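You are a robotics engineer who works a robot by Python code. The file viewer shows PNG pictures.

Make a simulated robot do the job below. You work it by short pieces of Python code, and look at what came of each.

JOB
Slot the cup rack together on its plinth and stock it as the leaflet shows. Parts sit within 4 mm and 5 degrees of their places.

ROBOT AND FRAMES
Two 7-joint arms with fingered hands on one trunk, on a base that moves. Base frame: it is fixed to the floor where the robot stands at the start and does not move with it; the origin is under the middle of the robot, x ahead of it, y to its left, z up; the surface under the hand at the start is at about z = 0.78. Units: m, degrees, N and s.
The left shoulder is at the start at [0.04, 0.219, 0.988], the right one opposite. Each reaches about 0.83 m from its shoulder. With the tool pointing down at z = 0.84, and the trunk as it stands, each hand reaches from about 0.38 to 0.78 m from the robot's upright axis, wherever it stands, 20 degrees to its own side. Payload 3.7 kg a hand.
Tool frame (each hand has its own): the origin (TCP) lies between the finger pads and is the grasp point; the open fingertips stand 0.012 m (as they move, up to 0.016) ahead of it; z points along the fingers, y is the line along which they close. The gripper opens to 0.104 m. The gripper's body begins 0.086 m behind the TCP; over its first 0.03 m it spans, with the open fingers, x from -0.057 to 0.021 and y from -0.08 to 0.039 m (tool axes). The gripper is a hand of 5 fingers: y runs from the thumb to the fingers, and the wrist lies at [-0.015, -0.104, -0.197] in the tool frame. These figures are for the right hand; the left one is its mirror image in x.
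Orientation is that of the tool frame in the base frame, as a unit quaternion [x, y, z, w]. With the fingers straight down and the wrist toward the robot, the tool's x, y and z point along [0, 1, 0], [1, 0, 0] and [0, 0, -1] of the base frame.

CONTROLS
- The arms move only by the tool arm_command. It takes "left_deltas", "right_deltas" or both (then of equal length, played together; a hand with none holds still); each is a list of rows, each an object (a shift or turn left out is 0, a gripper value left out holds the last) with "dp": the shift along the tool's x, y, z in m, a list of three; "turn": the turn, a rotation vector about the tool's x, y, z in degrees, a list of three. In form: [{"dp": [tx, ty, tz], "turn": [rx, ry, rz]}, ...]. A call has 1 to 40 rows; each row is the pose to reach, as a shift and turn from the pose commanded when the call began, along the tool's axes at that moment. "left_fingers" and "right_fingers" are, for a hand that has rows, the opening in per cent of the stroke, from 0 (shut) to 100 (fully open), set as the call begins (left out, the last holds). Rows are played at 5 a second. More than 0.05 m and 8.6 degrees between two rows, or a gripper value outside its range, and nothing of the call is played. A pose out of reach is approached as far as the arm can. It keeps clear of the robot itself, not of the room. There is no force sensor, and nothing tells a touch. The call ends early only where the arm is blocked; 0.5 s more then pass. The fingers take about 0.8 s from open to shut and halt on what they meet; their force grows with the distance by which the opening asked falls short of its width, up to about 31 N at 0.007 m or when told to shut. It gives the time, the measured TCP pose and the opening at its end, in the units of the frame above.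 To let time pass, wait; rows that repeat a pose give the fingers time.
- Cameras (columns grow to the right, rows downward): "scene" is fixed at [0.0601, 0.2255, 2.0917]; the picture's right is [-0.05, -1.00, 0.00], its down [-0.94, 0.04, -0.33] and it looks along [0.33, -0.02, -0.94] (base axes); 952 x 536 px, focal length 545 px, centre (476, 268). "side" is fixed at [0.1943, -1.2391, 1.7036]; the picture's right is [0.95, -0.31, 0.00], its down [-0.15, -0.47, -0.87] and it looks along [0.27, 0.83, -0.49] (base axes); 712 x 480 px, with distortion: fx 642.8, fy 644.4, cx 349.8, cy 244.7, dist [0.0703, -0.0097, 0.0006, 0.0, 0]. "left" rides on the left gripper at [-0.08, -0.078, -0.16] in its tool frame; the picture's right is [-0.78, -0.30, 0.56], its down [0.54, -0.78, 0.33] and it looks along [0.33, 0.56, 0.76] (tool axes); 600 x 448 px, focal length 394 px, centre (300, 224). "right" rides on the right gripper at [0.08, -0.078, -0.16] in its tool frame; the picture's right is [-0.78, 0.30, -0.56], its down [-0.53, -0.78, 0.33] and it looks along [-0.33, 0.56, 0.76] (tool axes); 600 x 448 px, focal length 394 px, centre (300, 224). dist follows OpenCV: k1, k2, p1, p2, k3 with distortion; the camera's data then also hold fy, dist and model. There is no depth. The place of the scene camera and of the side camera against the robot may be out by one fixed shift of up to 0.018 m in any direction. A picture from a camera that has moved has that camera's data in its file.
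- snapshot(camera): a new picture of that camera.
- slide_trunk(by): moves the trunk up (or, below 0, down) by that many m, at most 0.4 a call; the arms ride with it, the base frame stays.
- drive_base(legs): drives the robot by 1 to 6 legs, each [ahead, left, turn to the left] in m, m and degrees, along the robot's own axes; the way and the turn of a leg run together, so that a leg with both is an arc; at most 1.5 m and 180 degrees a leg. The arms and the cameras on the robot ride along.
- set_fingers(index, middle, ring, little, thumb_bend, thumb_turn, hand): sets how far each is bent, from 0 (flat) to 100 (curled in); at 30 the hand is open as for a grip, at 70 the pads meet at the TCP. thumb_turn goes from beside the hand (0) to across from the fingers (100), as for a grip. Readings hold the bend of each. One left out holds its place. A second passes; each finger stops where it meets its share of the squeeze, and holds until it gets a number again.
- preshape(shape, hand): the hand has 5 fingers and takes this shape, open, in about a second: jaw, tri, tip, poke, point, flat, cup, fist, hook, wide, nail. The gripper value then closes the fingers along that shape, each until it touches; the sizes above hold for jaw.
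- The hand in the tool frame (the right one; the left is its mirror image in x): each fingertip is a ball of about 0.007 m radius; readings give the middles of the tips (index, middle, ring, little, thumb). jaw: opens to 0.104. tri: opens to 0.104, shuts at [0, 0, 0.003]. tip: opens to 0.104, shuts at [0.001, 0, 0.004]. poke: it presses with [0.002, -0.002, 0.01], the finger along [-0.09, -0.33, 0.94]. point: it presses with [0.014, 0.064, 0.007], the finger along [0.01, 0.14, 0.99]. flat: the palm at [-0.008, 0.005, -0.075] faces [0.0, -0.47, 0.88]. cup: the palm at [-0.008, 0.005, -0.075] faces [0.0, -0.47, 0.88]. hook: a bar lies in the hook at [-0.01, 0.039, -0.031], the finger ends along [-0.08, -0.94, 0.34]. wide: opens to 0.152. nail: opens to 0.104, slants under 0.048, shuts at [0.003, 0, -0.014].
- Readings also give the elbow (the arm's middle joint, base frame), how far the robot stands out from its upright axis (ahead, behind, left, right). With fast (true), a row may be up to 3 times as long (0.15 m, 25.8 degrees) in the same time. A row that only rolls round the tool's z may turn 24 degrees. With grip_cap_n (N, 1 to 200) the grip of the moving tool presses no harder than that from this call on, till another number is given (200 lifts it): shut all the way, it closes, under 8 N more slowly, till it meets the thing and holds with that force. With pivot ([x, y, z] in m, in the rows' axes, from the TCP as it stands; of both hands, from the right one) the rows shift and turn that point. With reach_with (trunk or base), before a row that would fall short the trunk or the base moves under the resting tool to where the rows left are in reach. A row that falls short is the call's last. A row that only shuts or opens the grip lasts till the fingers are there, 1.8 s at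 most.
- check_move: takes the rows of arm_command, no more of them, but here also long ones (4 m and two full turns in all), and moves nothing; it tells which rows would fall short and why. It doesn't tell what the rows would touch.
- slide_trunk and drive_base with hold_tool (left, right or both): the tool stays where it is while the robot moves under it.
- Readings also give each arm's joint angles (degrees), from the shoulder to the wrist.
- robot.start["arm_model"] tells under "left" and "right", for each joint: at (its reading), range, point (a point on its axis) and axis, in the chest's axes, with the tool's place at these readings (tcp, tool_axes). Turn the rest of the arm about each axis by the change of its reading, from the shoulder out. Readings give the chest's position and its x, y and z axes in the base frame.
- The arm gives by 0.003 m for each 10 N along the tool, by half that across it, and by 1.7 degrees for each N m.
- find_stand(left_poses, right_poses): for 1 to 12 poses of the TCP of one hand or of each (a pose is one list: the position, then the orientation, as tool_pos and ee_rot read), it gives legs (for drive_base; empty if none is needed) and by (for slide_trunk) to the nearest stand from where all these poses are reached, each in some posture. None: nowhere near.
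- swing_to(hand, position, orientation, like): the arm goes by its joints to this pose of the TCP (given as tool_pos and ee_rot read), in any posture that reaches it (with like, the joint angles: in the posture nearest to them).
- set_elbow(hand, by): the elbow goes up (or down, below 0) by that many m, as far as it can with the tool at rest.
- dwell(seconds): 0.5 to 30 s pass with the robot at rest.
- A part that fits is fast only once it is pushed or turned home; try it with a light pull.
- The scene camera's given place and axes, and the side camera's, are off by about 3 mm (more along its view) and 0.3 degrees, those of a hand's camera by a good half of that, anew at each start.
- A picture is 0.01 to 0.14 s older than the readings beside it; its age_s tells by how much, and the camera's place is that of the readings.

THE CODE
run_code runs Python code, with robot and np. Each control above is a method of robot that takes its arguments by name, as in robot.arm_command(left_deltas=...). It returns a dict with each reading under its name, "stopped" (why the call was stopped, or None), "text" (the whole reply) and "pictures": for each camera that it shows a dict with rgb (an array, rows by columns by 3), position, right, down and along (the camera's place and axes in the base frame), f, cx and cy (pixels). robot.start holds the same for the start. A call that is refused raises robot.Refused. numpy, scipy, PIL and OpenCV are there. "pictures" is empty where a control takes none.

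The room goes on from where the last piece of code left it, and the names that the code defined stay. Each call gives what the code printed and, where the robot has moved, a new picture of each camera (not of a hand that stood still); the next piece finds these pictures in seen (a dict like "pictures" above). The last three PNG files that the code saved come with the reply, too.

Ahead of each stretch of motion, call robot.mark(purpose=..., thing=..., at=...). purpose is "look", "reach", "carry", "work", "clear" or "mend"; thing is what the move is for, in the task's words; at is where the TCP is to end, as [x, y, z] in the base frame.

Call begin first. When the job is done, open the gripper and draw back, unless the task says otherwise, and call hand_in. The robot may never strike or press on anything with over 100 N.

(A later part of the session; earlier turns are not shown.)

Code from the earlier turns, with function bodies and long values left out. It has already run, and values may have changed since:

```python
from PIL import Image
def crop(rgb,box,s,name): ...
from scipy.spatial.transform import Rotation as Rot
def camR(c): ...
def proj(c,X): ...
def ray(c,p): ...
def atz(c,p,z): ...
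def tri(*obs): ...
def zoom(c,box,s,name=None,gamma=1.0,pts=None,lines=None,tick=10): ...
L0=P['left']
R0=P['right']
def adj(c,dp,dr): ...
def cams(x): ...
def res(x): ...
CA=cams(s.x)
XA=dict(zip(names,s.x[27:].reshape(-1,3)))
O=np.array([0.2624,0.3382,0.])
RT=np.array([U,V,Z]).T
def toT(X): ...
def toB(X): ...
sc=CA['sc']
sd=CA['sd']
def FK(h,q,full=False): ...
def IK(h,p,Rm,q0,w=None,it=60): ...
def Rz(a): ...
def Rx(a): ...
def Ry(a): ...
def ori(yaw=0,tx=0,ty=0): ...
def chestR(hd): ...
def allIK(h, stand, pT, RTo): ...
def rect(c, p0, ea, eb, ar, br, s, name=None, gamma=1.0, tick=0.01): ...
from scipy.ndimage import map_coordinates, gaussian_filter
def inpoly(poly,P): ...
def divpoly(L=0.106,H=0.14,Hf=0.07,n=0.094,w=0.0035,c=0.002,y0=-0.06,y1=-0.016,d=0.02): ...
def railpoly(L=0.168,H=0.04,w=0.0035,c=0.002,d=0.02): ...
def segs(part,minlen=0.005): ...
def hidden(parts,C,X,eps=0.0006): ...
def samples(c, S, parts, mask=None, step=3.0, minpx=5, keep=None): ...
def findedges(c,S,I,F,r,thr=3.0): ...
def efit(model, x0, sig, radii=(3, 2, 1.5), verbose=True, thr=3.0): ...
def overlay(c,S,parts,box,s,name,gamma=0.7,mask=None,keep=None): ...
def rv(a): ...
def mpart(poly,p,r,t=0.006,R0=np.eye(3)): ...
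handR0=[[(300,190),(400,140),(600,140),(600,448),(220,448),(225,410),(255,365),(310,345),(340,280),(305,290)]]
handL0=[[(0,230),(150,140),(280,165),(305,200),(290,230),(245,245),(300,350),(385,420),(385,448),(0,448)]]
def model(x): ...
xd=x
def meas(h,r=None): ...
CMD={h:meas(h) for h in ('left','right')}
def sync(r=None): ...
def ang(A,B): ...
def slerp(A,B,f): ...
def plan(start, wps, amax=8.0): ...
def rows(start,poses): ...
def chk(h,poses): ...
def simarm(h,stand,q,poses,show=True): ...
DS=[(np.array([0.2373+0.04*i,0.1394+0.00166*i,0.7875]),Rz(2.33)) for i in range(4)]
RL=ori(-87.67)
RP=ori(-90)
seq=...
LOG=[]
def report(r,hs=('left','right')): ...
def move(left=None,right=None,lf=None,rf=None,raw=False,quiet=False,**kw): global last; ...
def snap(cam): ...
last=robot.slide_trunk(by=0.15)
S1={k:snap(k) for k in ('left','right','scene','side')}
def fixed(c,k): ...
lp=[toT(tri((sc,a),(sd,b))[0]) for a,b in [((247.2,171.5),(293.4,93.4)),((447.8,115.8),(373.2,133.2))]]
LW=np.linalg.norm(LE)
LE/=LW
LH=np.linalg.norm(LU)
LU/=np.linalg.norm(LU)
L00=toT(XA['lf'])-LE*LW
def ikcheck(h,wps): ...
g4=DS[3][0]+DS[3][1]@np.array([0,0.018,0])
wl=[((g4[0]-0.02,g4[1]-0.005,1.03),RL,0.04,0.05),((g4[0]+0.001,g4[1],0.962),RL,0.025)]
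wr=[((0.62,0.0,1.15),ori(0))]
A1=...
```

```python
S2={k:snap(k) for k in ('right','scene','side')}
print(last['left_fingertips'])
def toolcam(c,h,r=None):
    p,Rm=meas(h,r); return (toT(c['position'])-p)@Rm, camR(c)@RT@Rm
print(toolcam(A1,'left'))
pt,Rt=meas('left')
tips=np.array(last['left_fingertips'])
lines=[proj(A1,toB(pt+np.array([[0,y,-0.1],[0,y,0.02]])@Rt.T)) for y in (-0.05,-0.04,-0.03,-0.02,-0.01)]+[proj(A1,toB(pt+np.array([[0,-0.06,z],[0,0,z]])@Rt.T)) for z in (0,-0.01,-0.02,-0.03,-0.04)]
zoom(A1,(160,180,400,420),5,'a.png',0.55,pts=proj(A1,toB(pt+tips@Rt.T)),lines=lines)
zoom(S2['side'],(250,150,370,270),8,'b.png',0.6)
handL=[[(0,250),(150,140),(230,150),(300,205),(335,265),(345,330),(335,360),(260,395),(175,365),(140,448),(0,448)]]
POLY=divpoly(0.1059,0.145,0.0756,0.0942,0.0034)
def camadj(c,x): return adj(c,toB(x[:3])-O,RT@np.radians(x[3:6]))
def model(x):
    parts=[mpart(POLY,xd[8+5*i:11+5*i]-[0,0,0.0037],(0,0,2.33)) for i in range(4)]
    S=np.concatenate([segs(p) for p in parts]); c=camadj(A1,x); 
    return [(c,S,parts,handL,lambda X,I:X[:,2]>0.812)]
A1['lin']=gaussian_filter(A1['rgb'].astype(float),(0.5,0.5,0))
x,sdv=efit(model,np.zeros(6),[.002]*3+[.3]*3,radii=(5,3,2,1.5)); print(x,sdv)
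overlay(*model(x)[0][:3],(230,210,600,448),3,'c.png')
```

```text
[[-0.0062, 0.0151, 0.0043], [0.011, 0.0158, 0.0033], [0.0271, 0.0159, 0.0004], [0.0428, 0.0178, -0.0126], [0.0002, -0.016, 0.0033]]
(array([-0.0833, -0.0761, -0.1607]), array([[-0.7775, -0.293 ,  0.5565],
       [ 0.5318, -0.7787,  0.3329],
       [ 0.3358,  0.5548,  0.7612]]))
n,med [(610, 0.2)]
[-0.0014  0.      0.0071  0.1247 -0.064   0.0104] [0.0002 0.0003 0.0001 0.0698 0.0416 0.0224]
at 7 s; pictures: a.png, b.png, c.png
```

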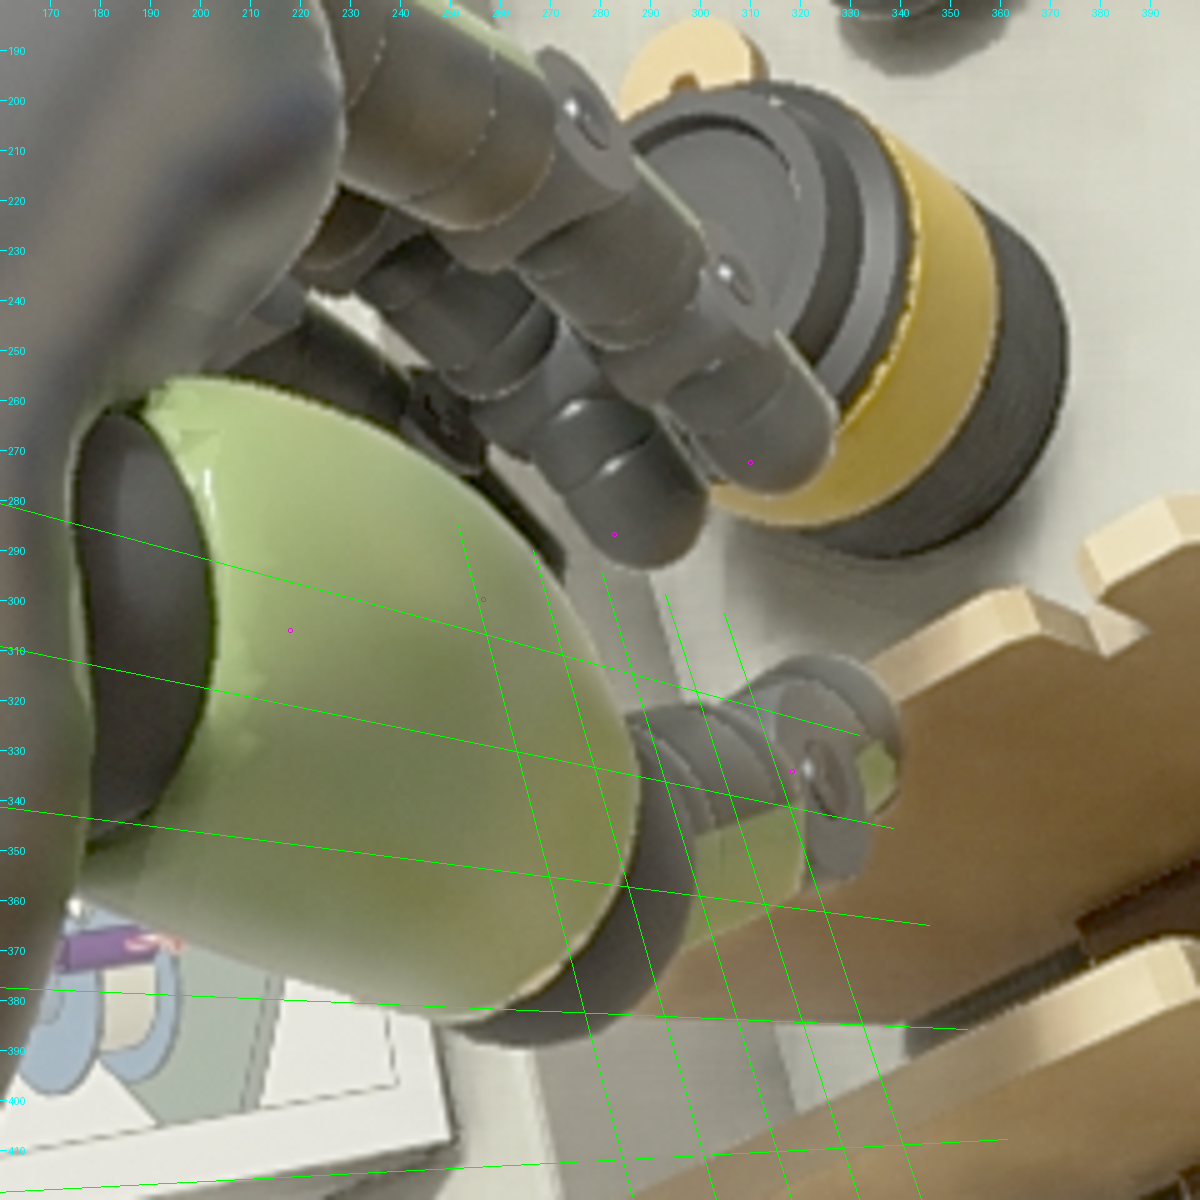

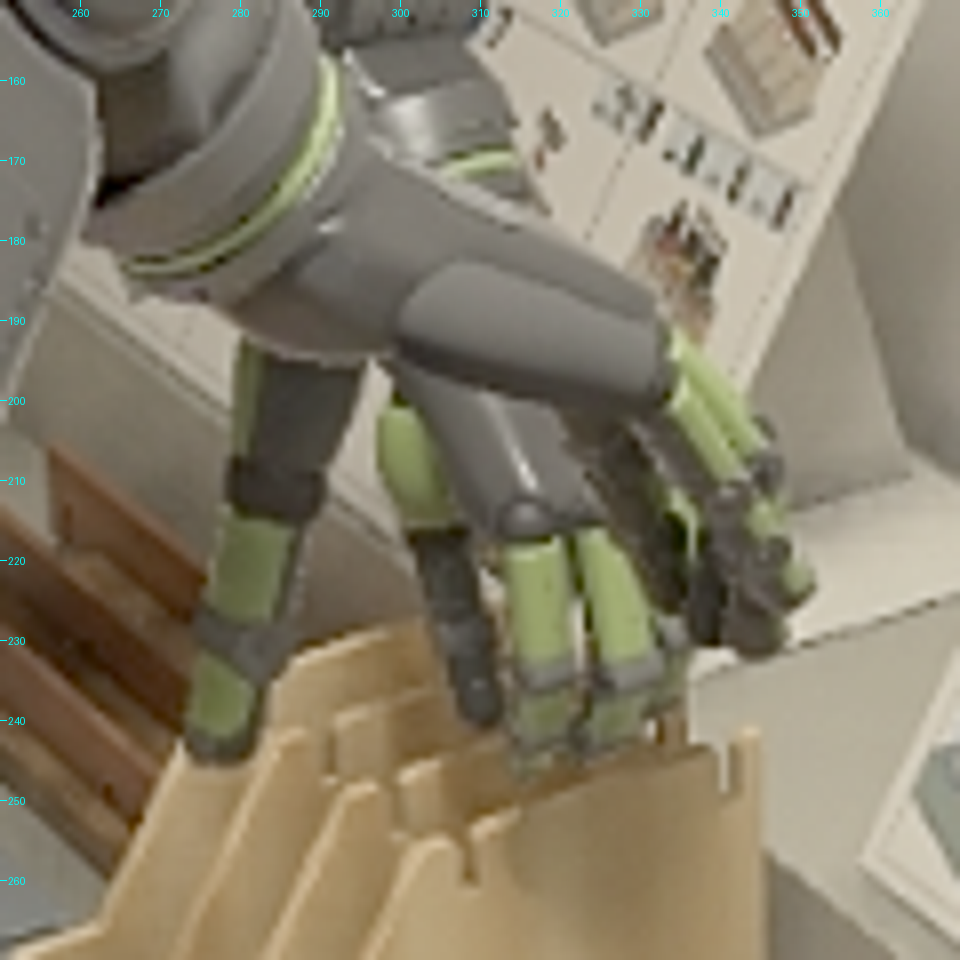

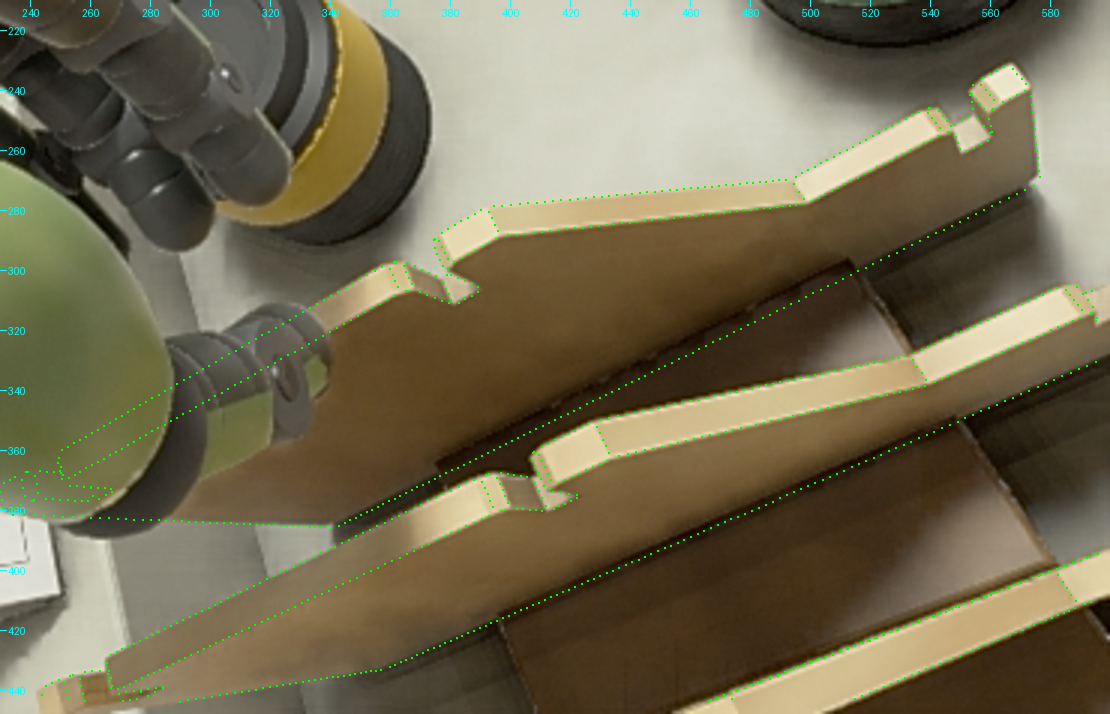

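```python
def prep(c): 
    c['lin']=gaussian_filter(c['rgb'].astype(float),(0.5,0.5,0)); return c
def plinthsegs(zp=0.8048,a=0.17,b=0.114,gw=0.004,gl=0.107):
    S=[[[-a,-b,zp],[a,-b,zp]],[[a,-b,zp],[a,b,zp]],[[a,b,zp],[-a,b,zp]],[[-a,b,zp],[-a,-b,zp]]]
    for u in (-.15,-.05,.05,.15):
        S+=[[[u-gw,-gl,zp],[u-gw,gl,zp]],[[u+gw,-gl,zp],[u+gw,gl,zp]],[[u-gw,gl,zp],[u+gw,gl,zp]],[[u-gw,-gl,zp],[u+gw,-gl,zp]]]
    return np.array(S)
RP0=railpoly(0.1675)
def world():
    parts=[mpart(POLY,xd[8+5*i:11+5*i]-[0,0,0.0037],(0,0,2.33)) for i in range(4)]
    parts+=[mpart(RP0,(0.029,0.1649+0.0418*i,0.7873),(0,0,90.2)) for i in range(3)]
    return parts
for nm,c,mask in [('L0',L0,handL0),('R0',R0,handR0),('S1L',S1['left'],handL0),('S1R',S1['right'],handR0),('A1',A1,handL)]:
    prep(c); parts=world(); S=np.concatenate([segs(p) for p in parts]+[plinthsegs()[:4]])
    kp=lambda X,I:(X[:,2]>0.812)|(X[:,1]<0.12)&(X[:,0]<0.18)
    model=lambda x:[(camadj(c,x),S,parts,mask,kp)]
    x,sdv=efit(model,np.zeros(6),[.004]*3+[.3]*3,radii=(6,4,3,2,1.5)); print(nm,toT(c['position']),np.round(x[:3]*1000,1),np.round(x[3:],2),np.round(sdv[:3]*1000,1))
    if nm=='S1L': overlay(*model(x)[0][:3],(280,0,600,448),3,'a.png')
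    if nm=='S1R': overlay(*model(x)[0][:3],(0,130,300,448),3,'b.png')
print(toolcam(L0,'left',robot.start),toolcam(R0,'right',robot.start)); print(A1['r']['text'])
```

```text
n,med [(722, 0.13)]
L0 [ 0.0172 -0.0755  1.1798] [-1.1  2.4  3.7] [-0.35 -0.2   0.17] [1.2 0.6 0.9]
n,med [(1339, 0.23)]
R0 [0.2062 0.0256 1.1696] [-0.2 -0.1 -0.6] [-0.12 -0.11 -0.14] [0.2 0.3 0.2]
n,med [(864, 0.18)]
S1L [ 0.0178 -0.0737  1.3287] [-0.9 -1.2  4. ] [-0.1  -0.07  0.15] [1.  0.6 0.3]
n,med [(943, 0.22)]
S1R [0.2049 0.0268 1.3175] [ 0.2 -1.5 -0.3] [ 0.15 -0.21 -0.14] [0.5 0.6 0.3]
n,med [(610, 0.2)]
A1 [0.2846 0.0766 1.1235] [-1.4  0.1  7.2] [ 0.12 -0.06  0.01] [0.2 0.3 0.1]
(array([-0.0806, -0.0782, -0.1604]), array([[-0.776 , -0.2954,  0.5573],
       [ 0.5346, -0.777 ,  0.3325],
       [ 0.3348,  0.5559,  0.7608]])) (array([ 0.08  , -0.0767, -0.1624]), array([[-0.7761,  0.2955, -0.557 ],
       [-0.5352, -0.7758,  0.3342],
       [-0.3334,  0.5575,  0.7603]]))
taken
at 7 s; pictures: a.png, b.png
```

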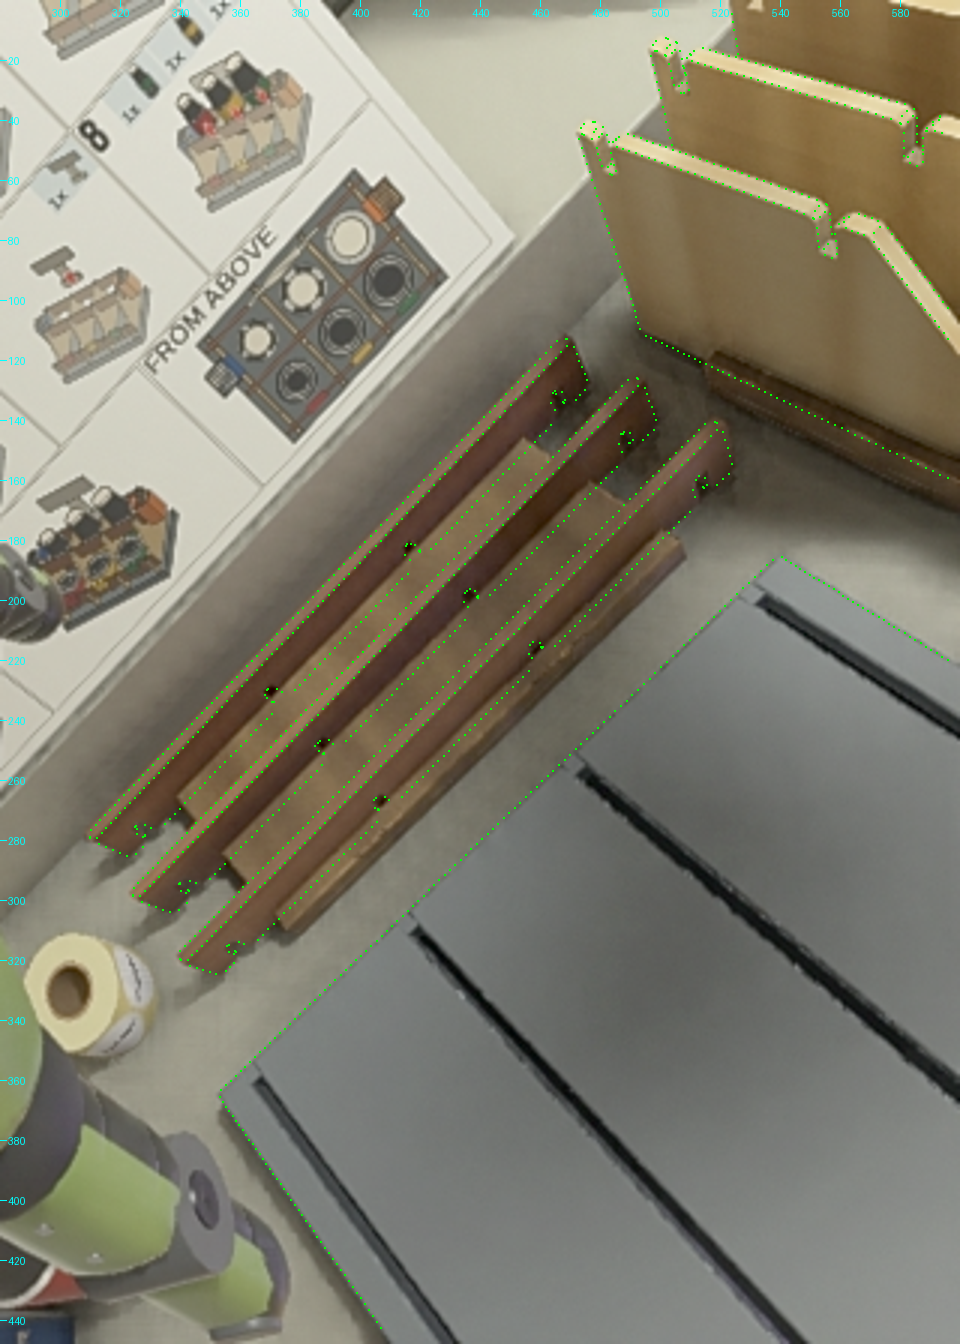

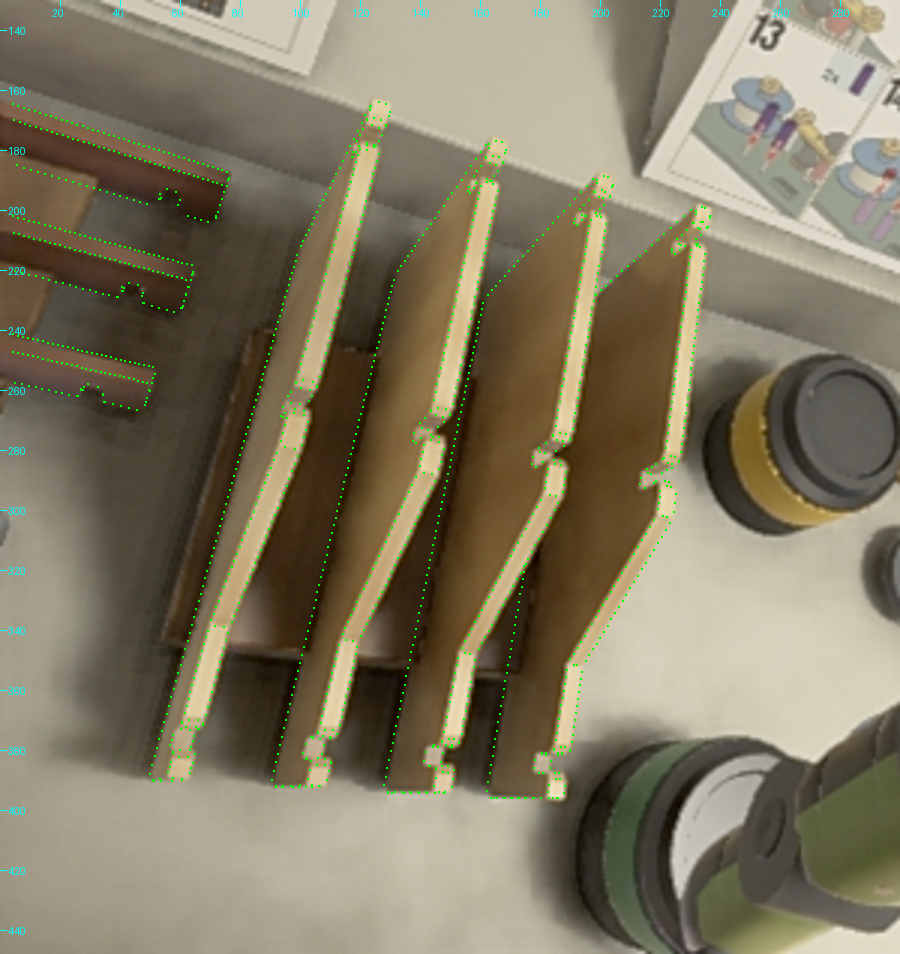

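```python
def orth(M):
    U_,_,Vt=np.linalg.svd(np.array(M,float)); return U_@Vt
CT={'left':(np.array([-0.08,-0.078,-0.16]),orth([[-0.7763,-0.2955,0.557],[0.5348,-0.7765,0.3333],[0.334,0.5565,0.7607]])),
    'right':(np.array([0.08,-0.078,-0.16]),orth([[-0.7763,0.2955,-0.557],[-0.5348,-0.7765,0.3333],[-0.334,0.5565,0.7607]]))}
def tproj(h,X):
    q=(np.asarray(X,float)-CT[h][0])@CT[h][1].T; return 393.7*q[...,:2]/q[...,2:]+[300,224],q[...,2]
def circ(h,X,r=0.007):
    p,d=tproj(h,X); a=np.linspace(0,2*np.pi,40); q=(np.asarray(X)-CT[h][0]); q=q/np.linalg.norm(q)
    e1=np.cross(q,[0,0,1.]);e1/=np.linalg.norm(e1);e2=np.cross(q,e1)
    return tproj(h,np.asarray(X)+r*(np.cos(a)[:,None]*e1+np.sin(a)[:,None]*e2))[0]
op=np.array([[0.0063,0.0588,0.003],[-0.011,0.059,0.004],[-0.028,0.0595,0],[0,-0.0596,0.002]])
def two(ims,name):
    W=sum(i.width for i in ims);H=max(i.height for i in ims); o=Image.new('RGB',(W,H)); x=0
    for i in ims: o.paste(i,(x,0)); x+=i.width
    o.save(name)
ll=[circ('left',t*[-1,1,1]) for t in op]; lr=[circ('right',t) for t in op]
two([zoom(L0,(220,165,320,255),7,None,0.55,lines=ll),zoom(L0,(310,370,400,448),7,None,0.55,lines=ll)],'a.png')
two([zoom(S2['right'],(290,165,390,255),7,None,0.55,lines=lr),zoom(S2['right'],(210,370,300,448),7,None,0.55,lines=lr)],'b.png')
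zoom(A1,(250,230,360,370),7,'c.png',0.55,lines=[circ('left',t) for t in tips]);
```

```text
at 7 s; pictures: a.png, b.png, c.png
```

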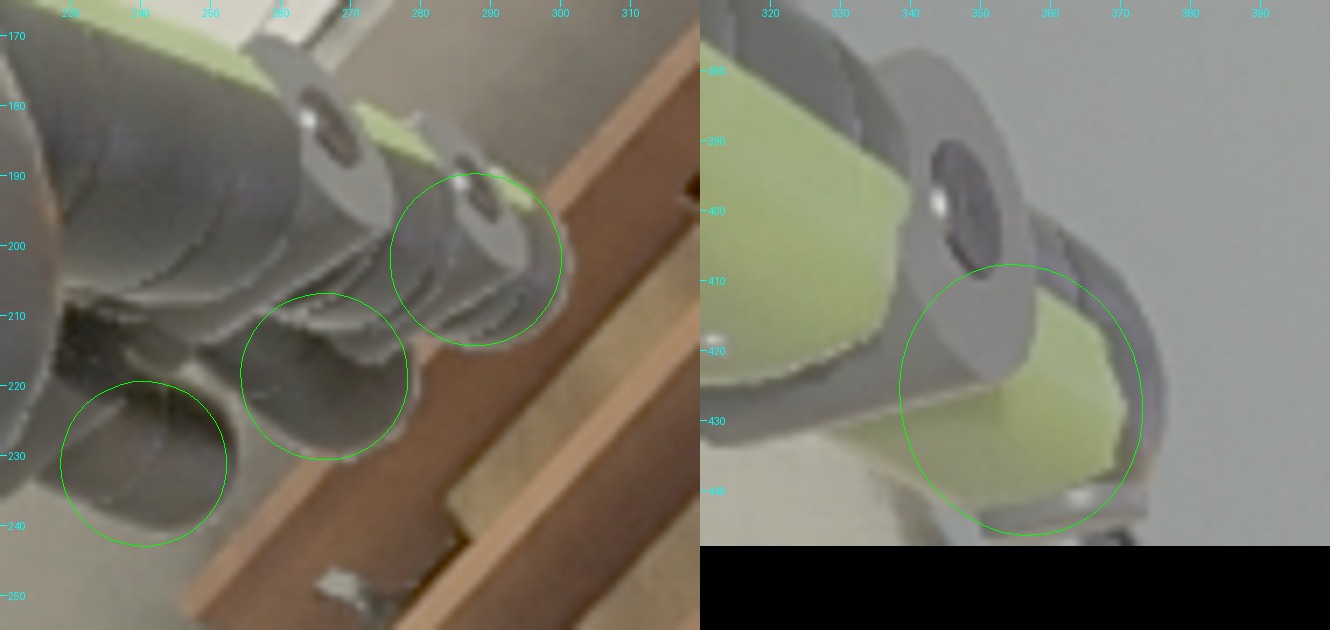

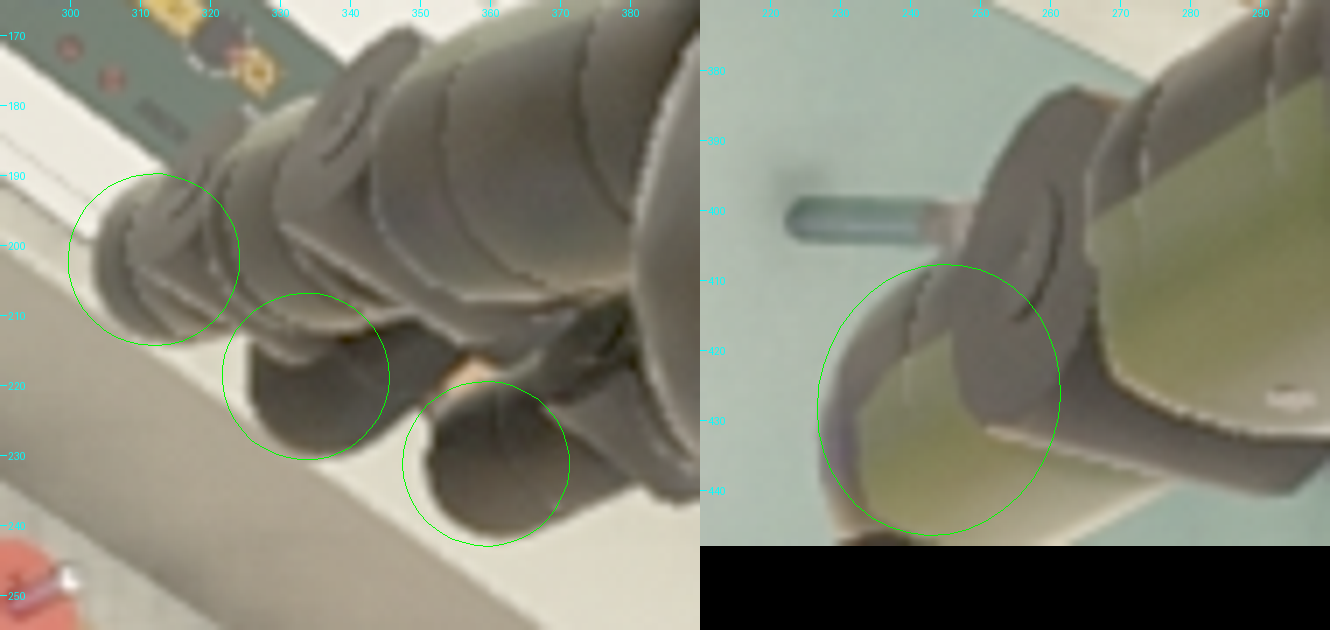

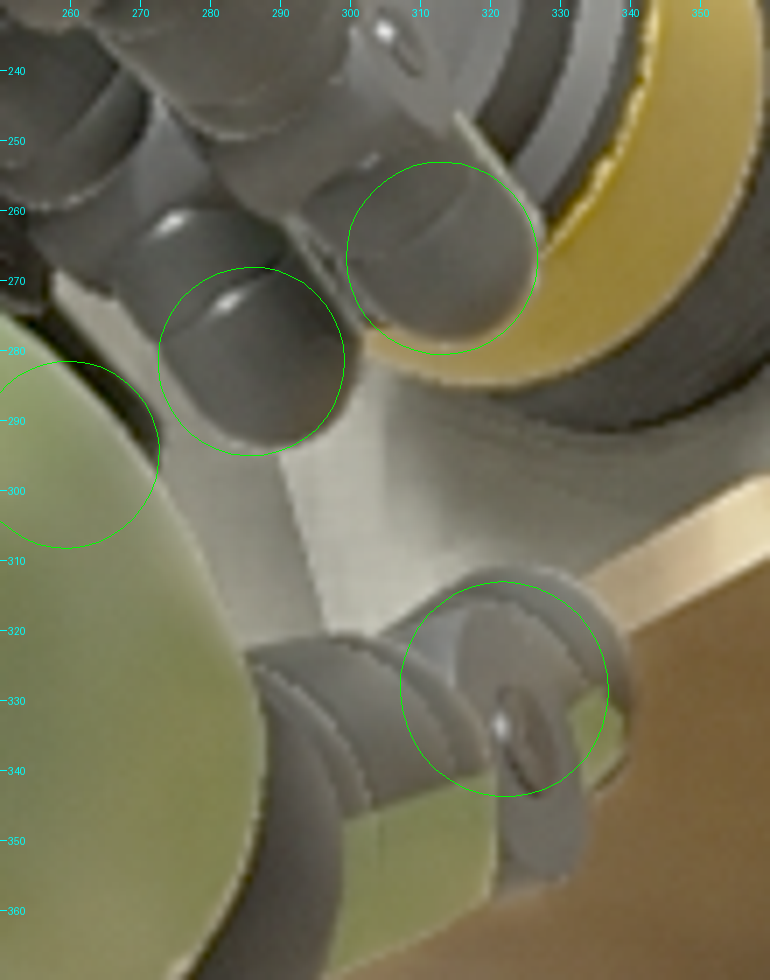

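```python
def camfromtool(h,pose,c):
    p,Rm=pose; c=dict(c); c['position']=toB(p+Rm@CT[h][0]); c['right'],c['down'],c['along']=CT[h][1]@Rm.T@RT.T; return c
def toolfromcam(h,c):
    Rm=(camR(c)@RT).T@CT[h][1]; return toT(c['position'])-Rm@CT[h][0],Rm
OFF={h:(np.zeros(3),np.eye(3)) for h in CMD}
def setoff(h,pose):
    OFF[h]=(pose[0]-CMD[h][0],pose[1]@CMD[h][1].T); print('off',h,np.round(OFF[h][0]*1000,1),np.round(np.degrees(Rot.from_matrix(OFF[h][1]).as_rotvec()),2))
def real(h): return CMD[h][0]+OFF[h][0],OFF[h][1]@CMD[h][1]
def W(h,wps): return [(np.array(w[0],float)-OFF[h][0],None if w[1] is None else OFF[h][1].T@w[1],*w[2:]) for w in wps]
def go(h,wps,f=None,**kw):
    return move(**{h:W(h,wps),h[0]+'f':f},**kw)
def grip(h,f,n=1,**kw):
    return move(**{h:[CMD[h]]*n,h[0]+'f':f},raw=True,**kw)
def rdeg(Rm): return np.round(np.degrees(Rot.from_matrix(Rm).as_rotvec()),2)
tp=toolfromcam('left',camadj(A1,x)); print(tp[0]); setoff('left',tp)
go('left',[((g4[0]+0.0005,g4[1],0.9135),RL,0.018)])
grip('left',0)
A2=prep(snap('left')); print(last['left_fingertips'])
```

```text
[0.3579 0.1604 0.971 ]
off left [ 0.4 -2.   9. ] [ 0.21 -0.04  0.04]
rows 4
t 8.7 stopped None
left p [0.3568 0.1646 0.9055] err mm [0.1 0.3 1. ] deg [0.11 0.09 0.21] w 0.0178 bend [64.0, 63.0, 64.0, 63.0, 63.0, 100.0] q [ 62.  26. -54.  89.  76. -75. -22.] elb [0.01 0.04 1.01]
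rows 1
t 9.8 stopped None
left p [0.3559 0.1639 0.9063] err mm [-0.8 -0.4  1.8] deg [ 0.25  0.3  -0.15] w 0.0013 bend [70.0, 70.0, 70.0, 71.0, 69.0, 100.0] q [ 62.  26. -54.  89.  76. -75. -22.] elb [0.01 0.04 1.01]
[[-0.0066, 0.0058, 0.0042], [0.0112, 0.0054, 0.0031], [0.0278, 0.0058, 0.001], [0.0431, 0.0062, -0.0121], [-0.0007, -0.0086, 0.0027]]
at 10 s; pictures: scene, left, side
```

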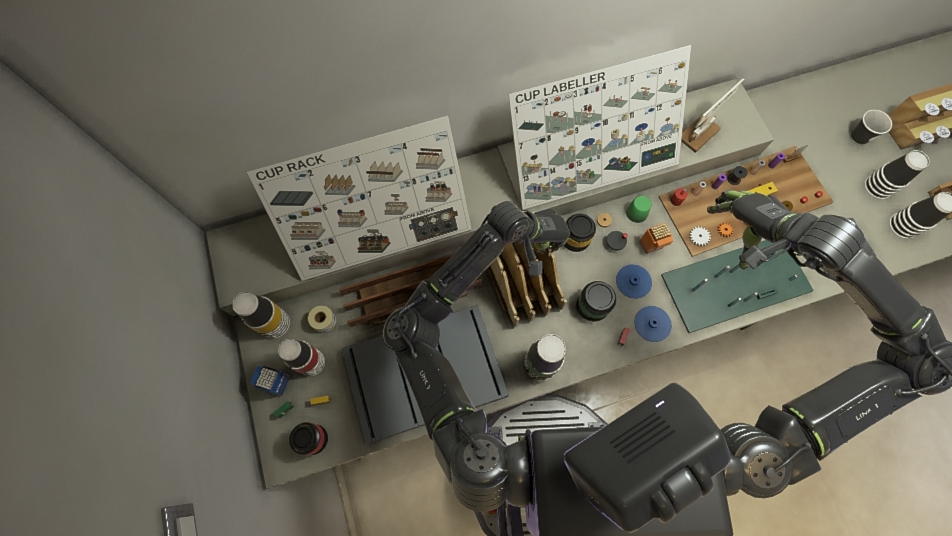

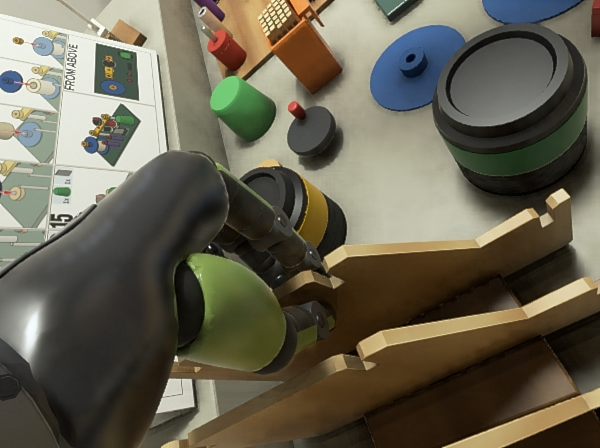

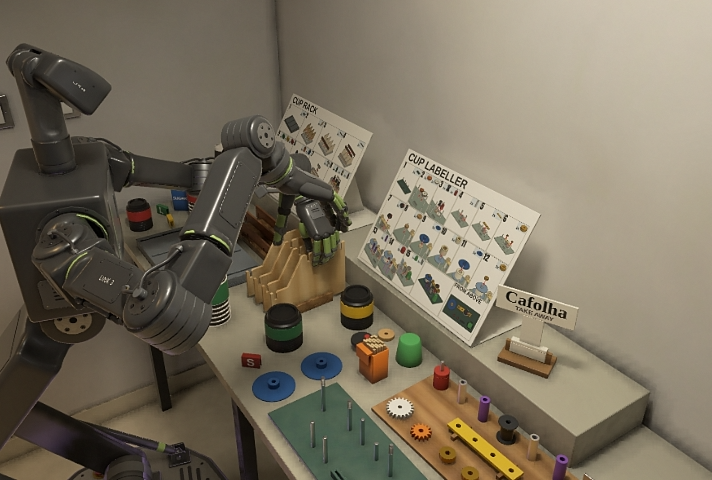

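```python
handLs=[[(0,250),(150,140),(230,150),(300,205),(330,262),(300,275),(285,300),(335,295),(342,335),(300,360),(265,382),(175,365),(140,448),(0,448)]]
def dstand(i): return mpart(POLY,xd[8+5*i:11+5*i]-[0,0,0.0037],(0,0,2.33))
def padj(pt,x,piv=None):
    # shift x[:3], turn x[3:6] (deg, plinth axes) about local point piv
    piv=np.zeros(3) if piv is None else np.array(piv); q=dict(pt); w=pt['p']+pt['R']@piv
    q['R']=rv(x[3:6])@pt['R']; q['p']=w+x[:3]-q['R']@piv; return q
def intool(pt,pose): return dict(pt,p=pose[1].T@(pt['p']-pose[0]),R=pose[1].T@pt['R'])
def inworld(pt,pose): return dict(pt,p=pose[0]+pose[1]@pt['p'],R=pose[1]@pt['R'])
c0=camfromtool('left',real('left'),A2)
def model(x):
    parts=[dstand(i) for i in range(3)]+[padj(dstand(3),x[6:])]
    return [(camadj(c0,x),np.concatenate([segs(p) for p in parts]),parts,handLs,lambda X,I:X[:,2]>0.812)]
x,sdv=efit(model,np.zeros(12),[.002]*3+[.3]*3+[.0005,.0005,.0003,.2,1.5,.5],radii=(6,4,3,2,1.5)); print(x,sdv)
tp=toolfromcam('left',camadj(c0,x)); setoff('left',tp); HELD=intool(padj(dstand(3),x[6:]),tp); print(HELD['p'],rdeg(HELD['R'].T@(RP.T)))
overlay(*model(x)[0][:3],(150,170,600,448),3,'a.png')
```

```text
n,med [(746, 0.18)]
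[-0.0003 -0.0001 -0.0007  0.0285  0.1408 -0.0707  0.0001  0.0002  0.0001  0.0534 -0.5753  0.3001] [0.0001 0.0002 0.0001 0.0707 0.043  0.0279 0.0001 0.0002 0.0002 0.0938 0.0873 0.0435]
off left [-0.3 -2.1  8.1] [ 0.24  0.1  -0.03]
[-0.0178  0.0008  0.1244] [ 0.    0.72 -0.37]
at 10 s; pictures: a.png
```

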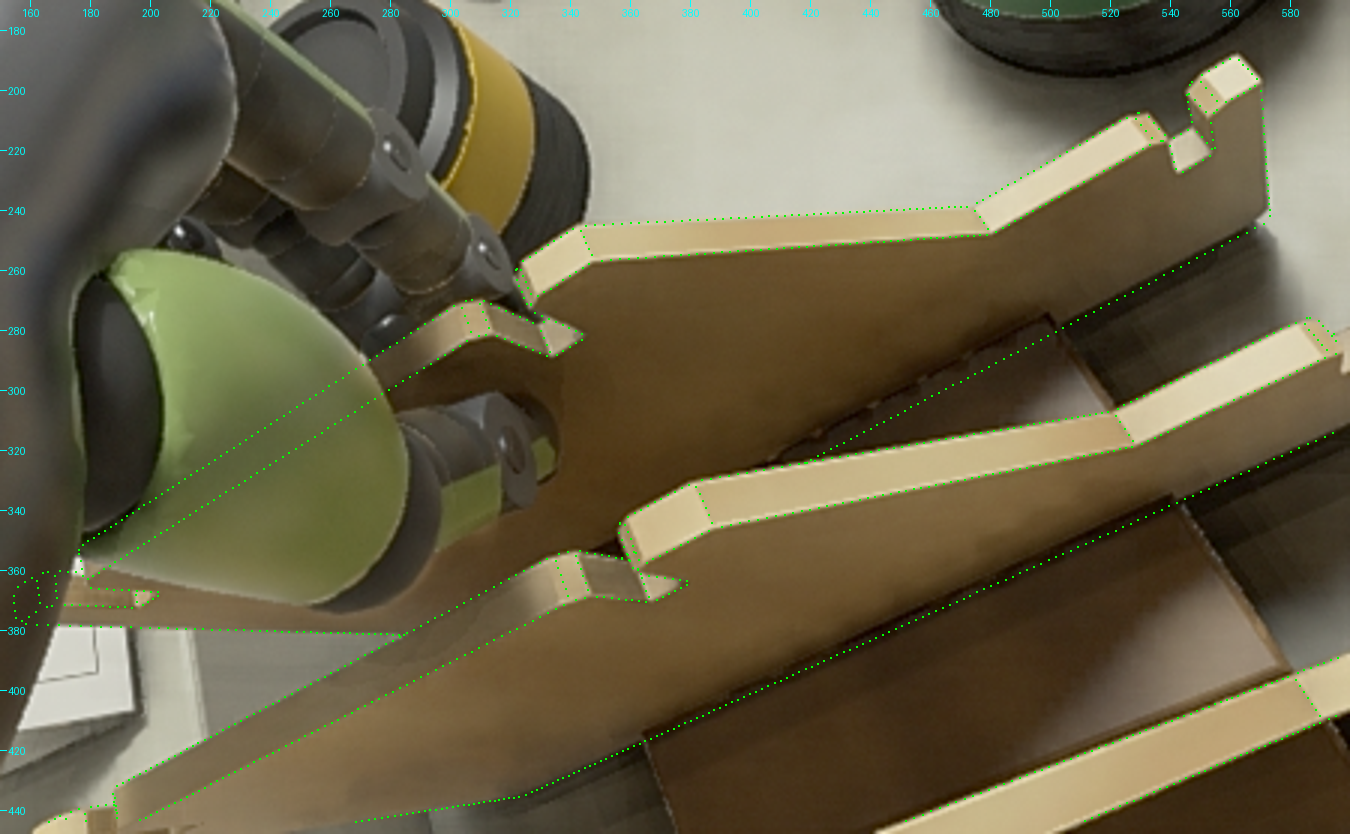

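```python
def toolfor(held,p,Rm):
    Rt=Rm@held['R'].T; return np.array(p,float)-Rt@held['p'],Rt
p0,R0_=real('left')
hov=toolfor(HELD,(-0.15,0,0.8048+0.02),np.eye(3))
robot.mark(purpose='carry',thing='first divider to the left groove',at=list(toB(toolfor(HELD,(-0.15,0,0.79),np.eye(3))[0])))
wl=[(p0+[0,0,0.03],R0_,0.015,0),(p0+[0,0,0.175],R0_,0.04,0.02),((0.19,0.15,1.088),R0_,0.04,0.05),(hov[0]+[0.02,0.005,0.05],hov[1],0.04,0.04),(hov[0],hov[1],0.02)]
if ikcheck('left',W('left',wl)):
    go('left',wl)
    A3=prep(snap('left'))
```

```text
left 23 every row is in reach
rows 23
t 15.4 stopped None
left p [-0.1483  0.0195  0.9422] err mm [ 0.6 -0.4  1.2] deg [0.1  0.1  0.17] w 0.0 bend [69.0, 70.0, 71.0, 72.0, 69.0, 100.0] q [ 47. 116. -66. 102. 142. -73. -98.] elb [-0.25 -0.25  1.23]
at 15 s; pictures: scene, left, side
```

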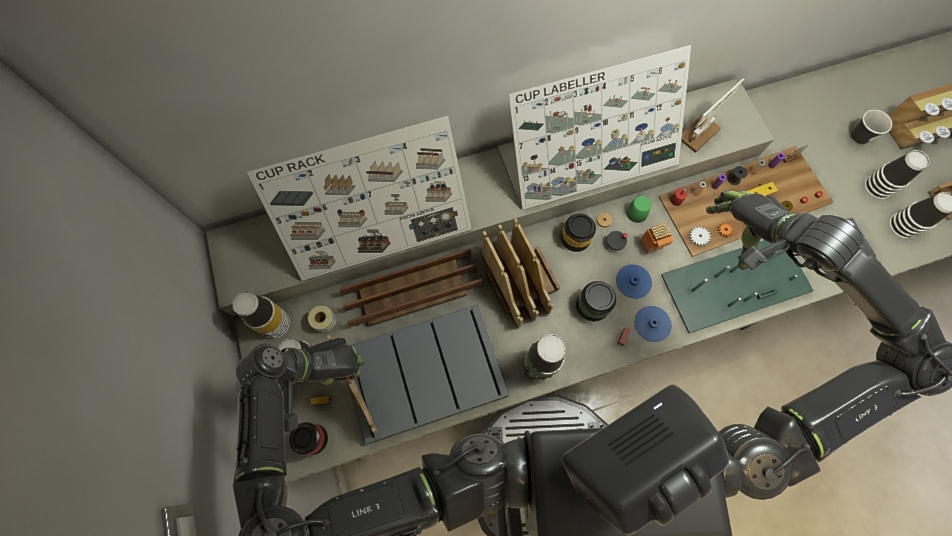

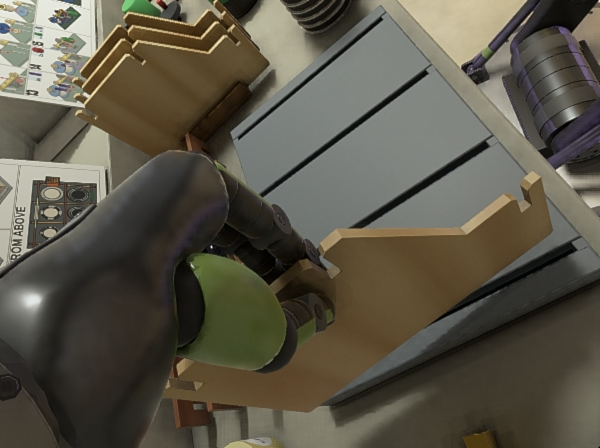

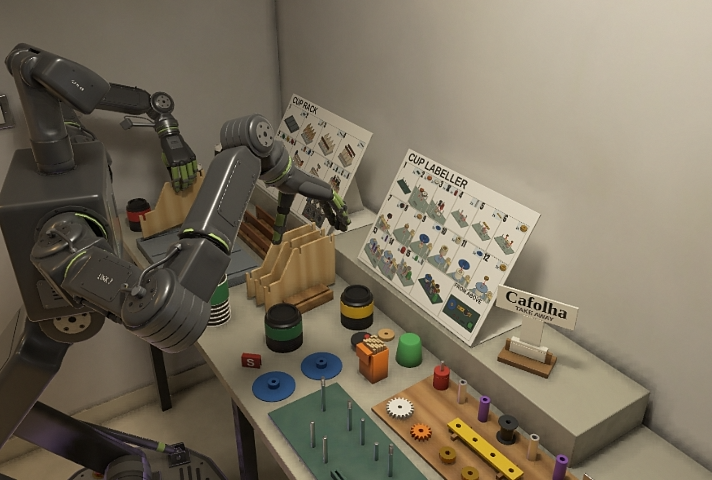

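```python
S3={k:snap(k) for k in ('scene','side')}
zoom(A3,(400,130,600,320),6,'a.png',0.7); zoom(A3,(150,220,440,440),4,'b.png',0.6); zoom(A3,(220,0,520,210),4,'c.png',0.7)
print(last['left_fingertips'])
```

```text
[[-0.0053, 0.0066, 0.0042], [0.0119, 0.0056, 0.004], [0.0276, 0.0029, -0.0004], [0.0419, 0.0019, -0.0129], [-0.0017, -0.0078, 0.003]]
at 15 s; pictures: a.png, b.png, c.png
```

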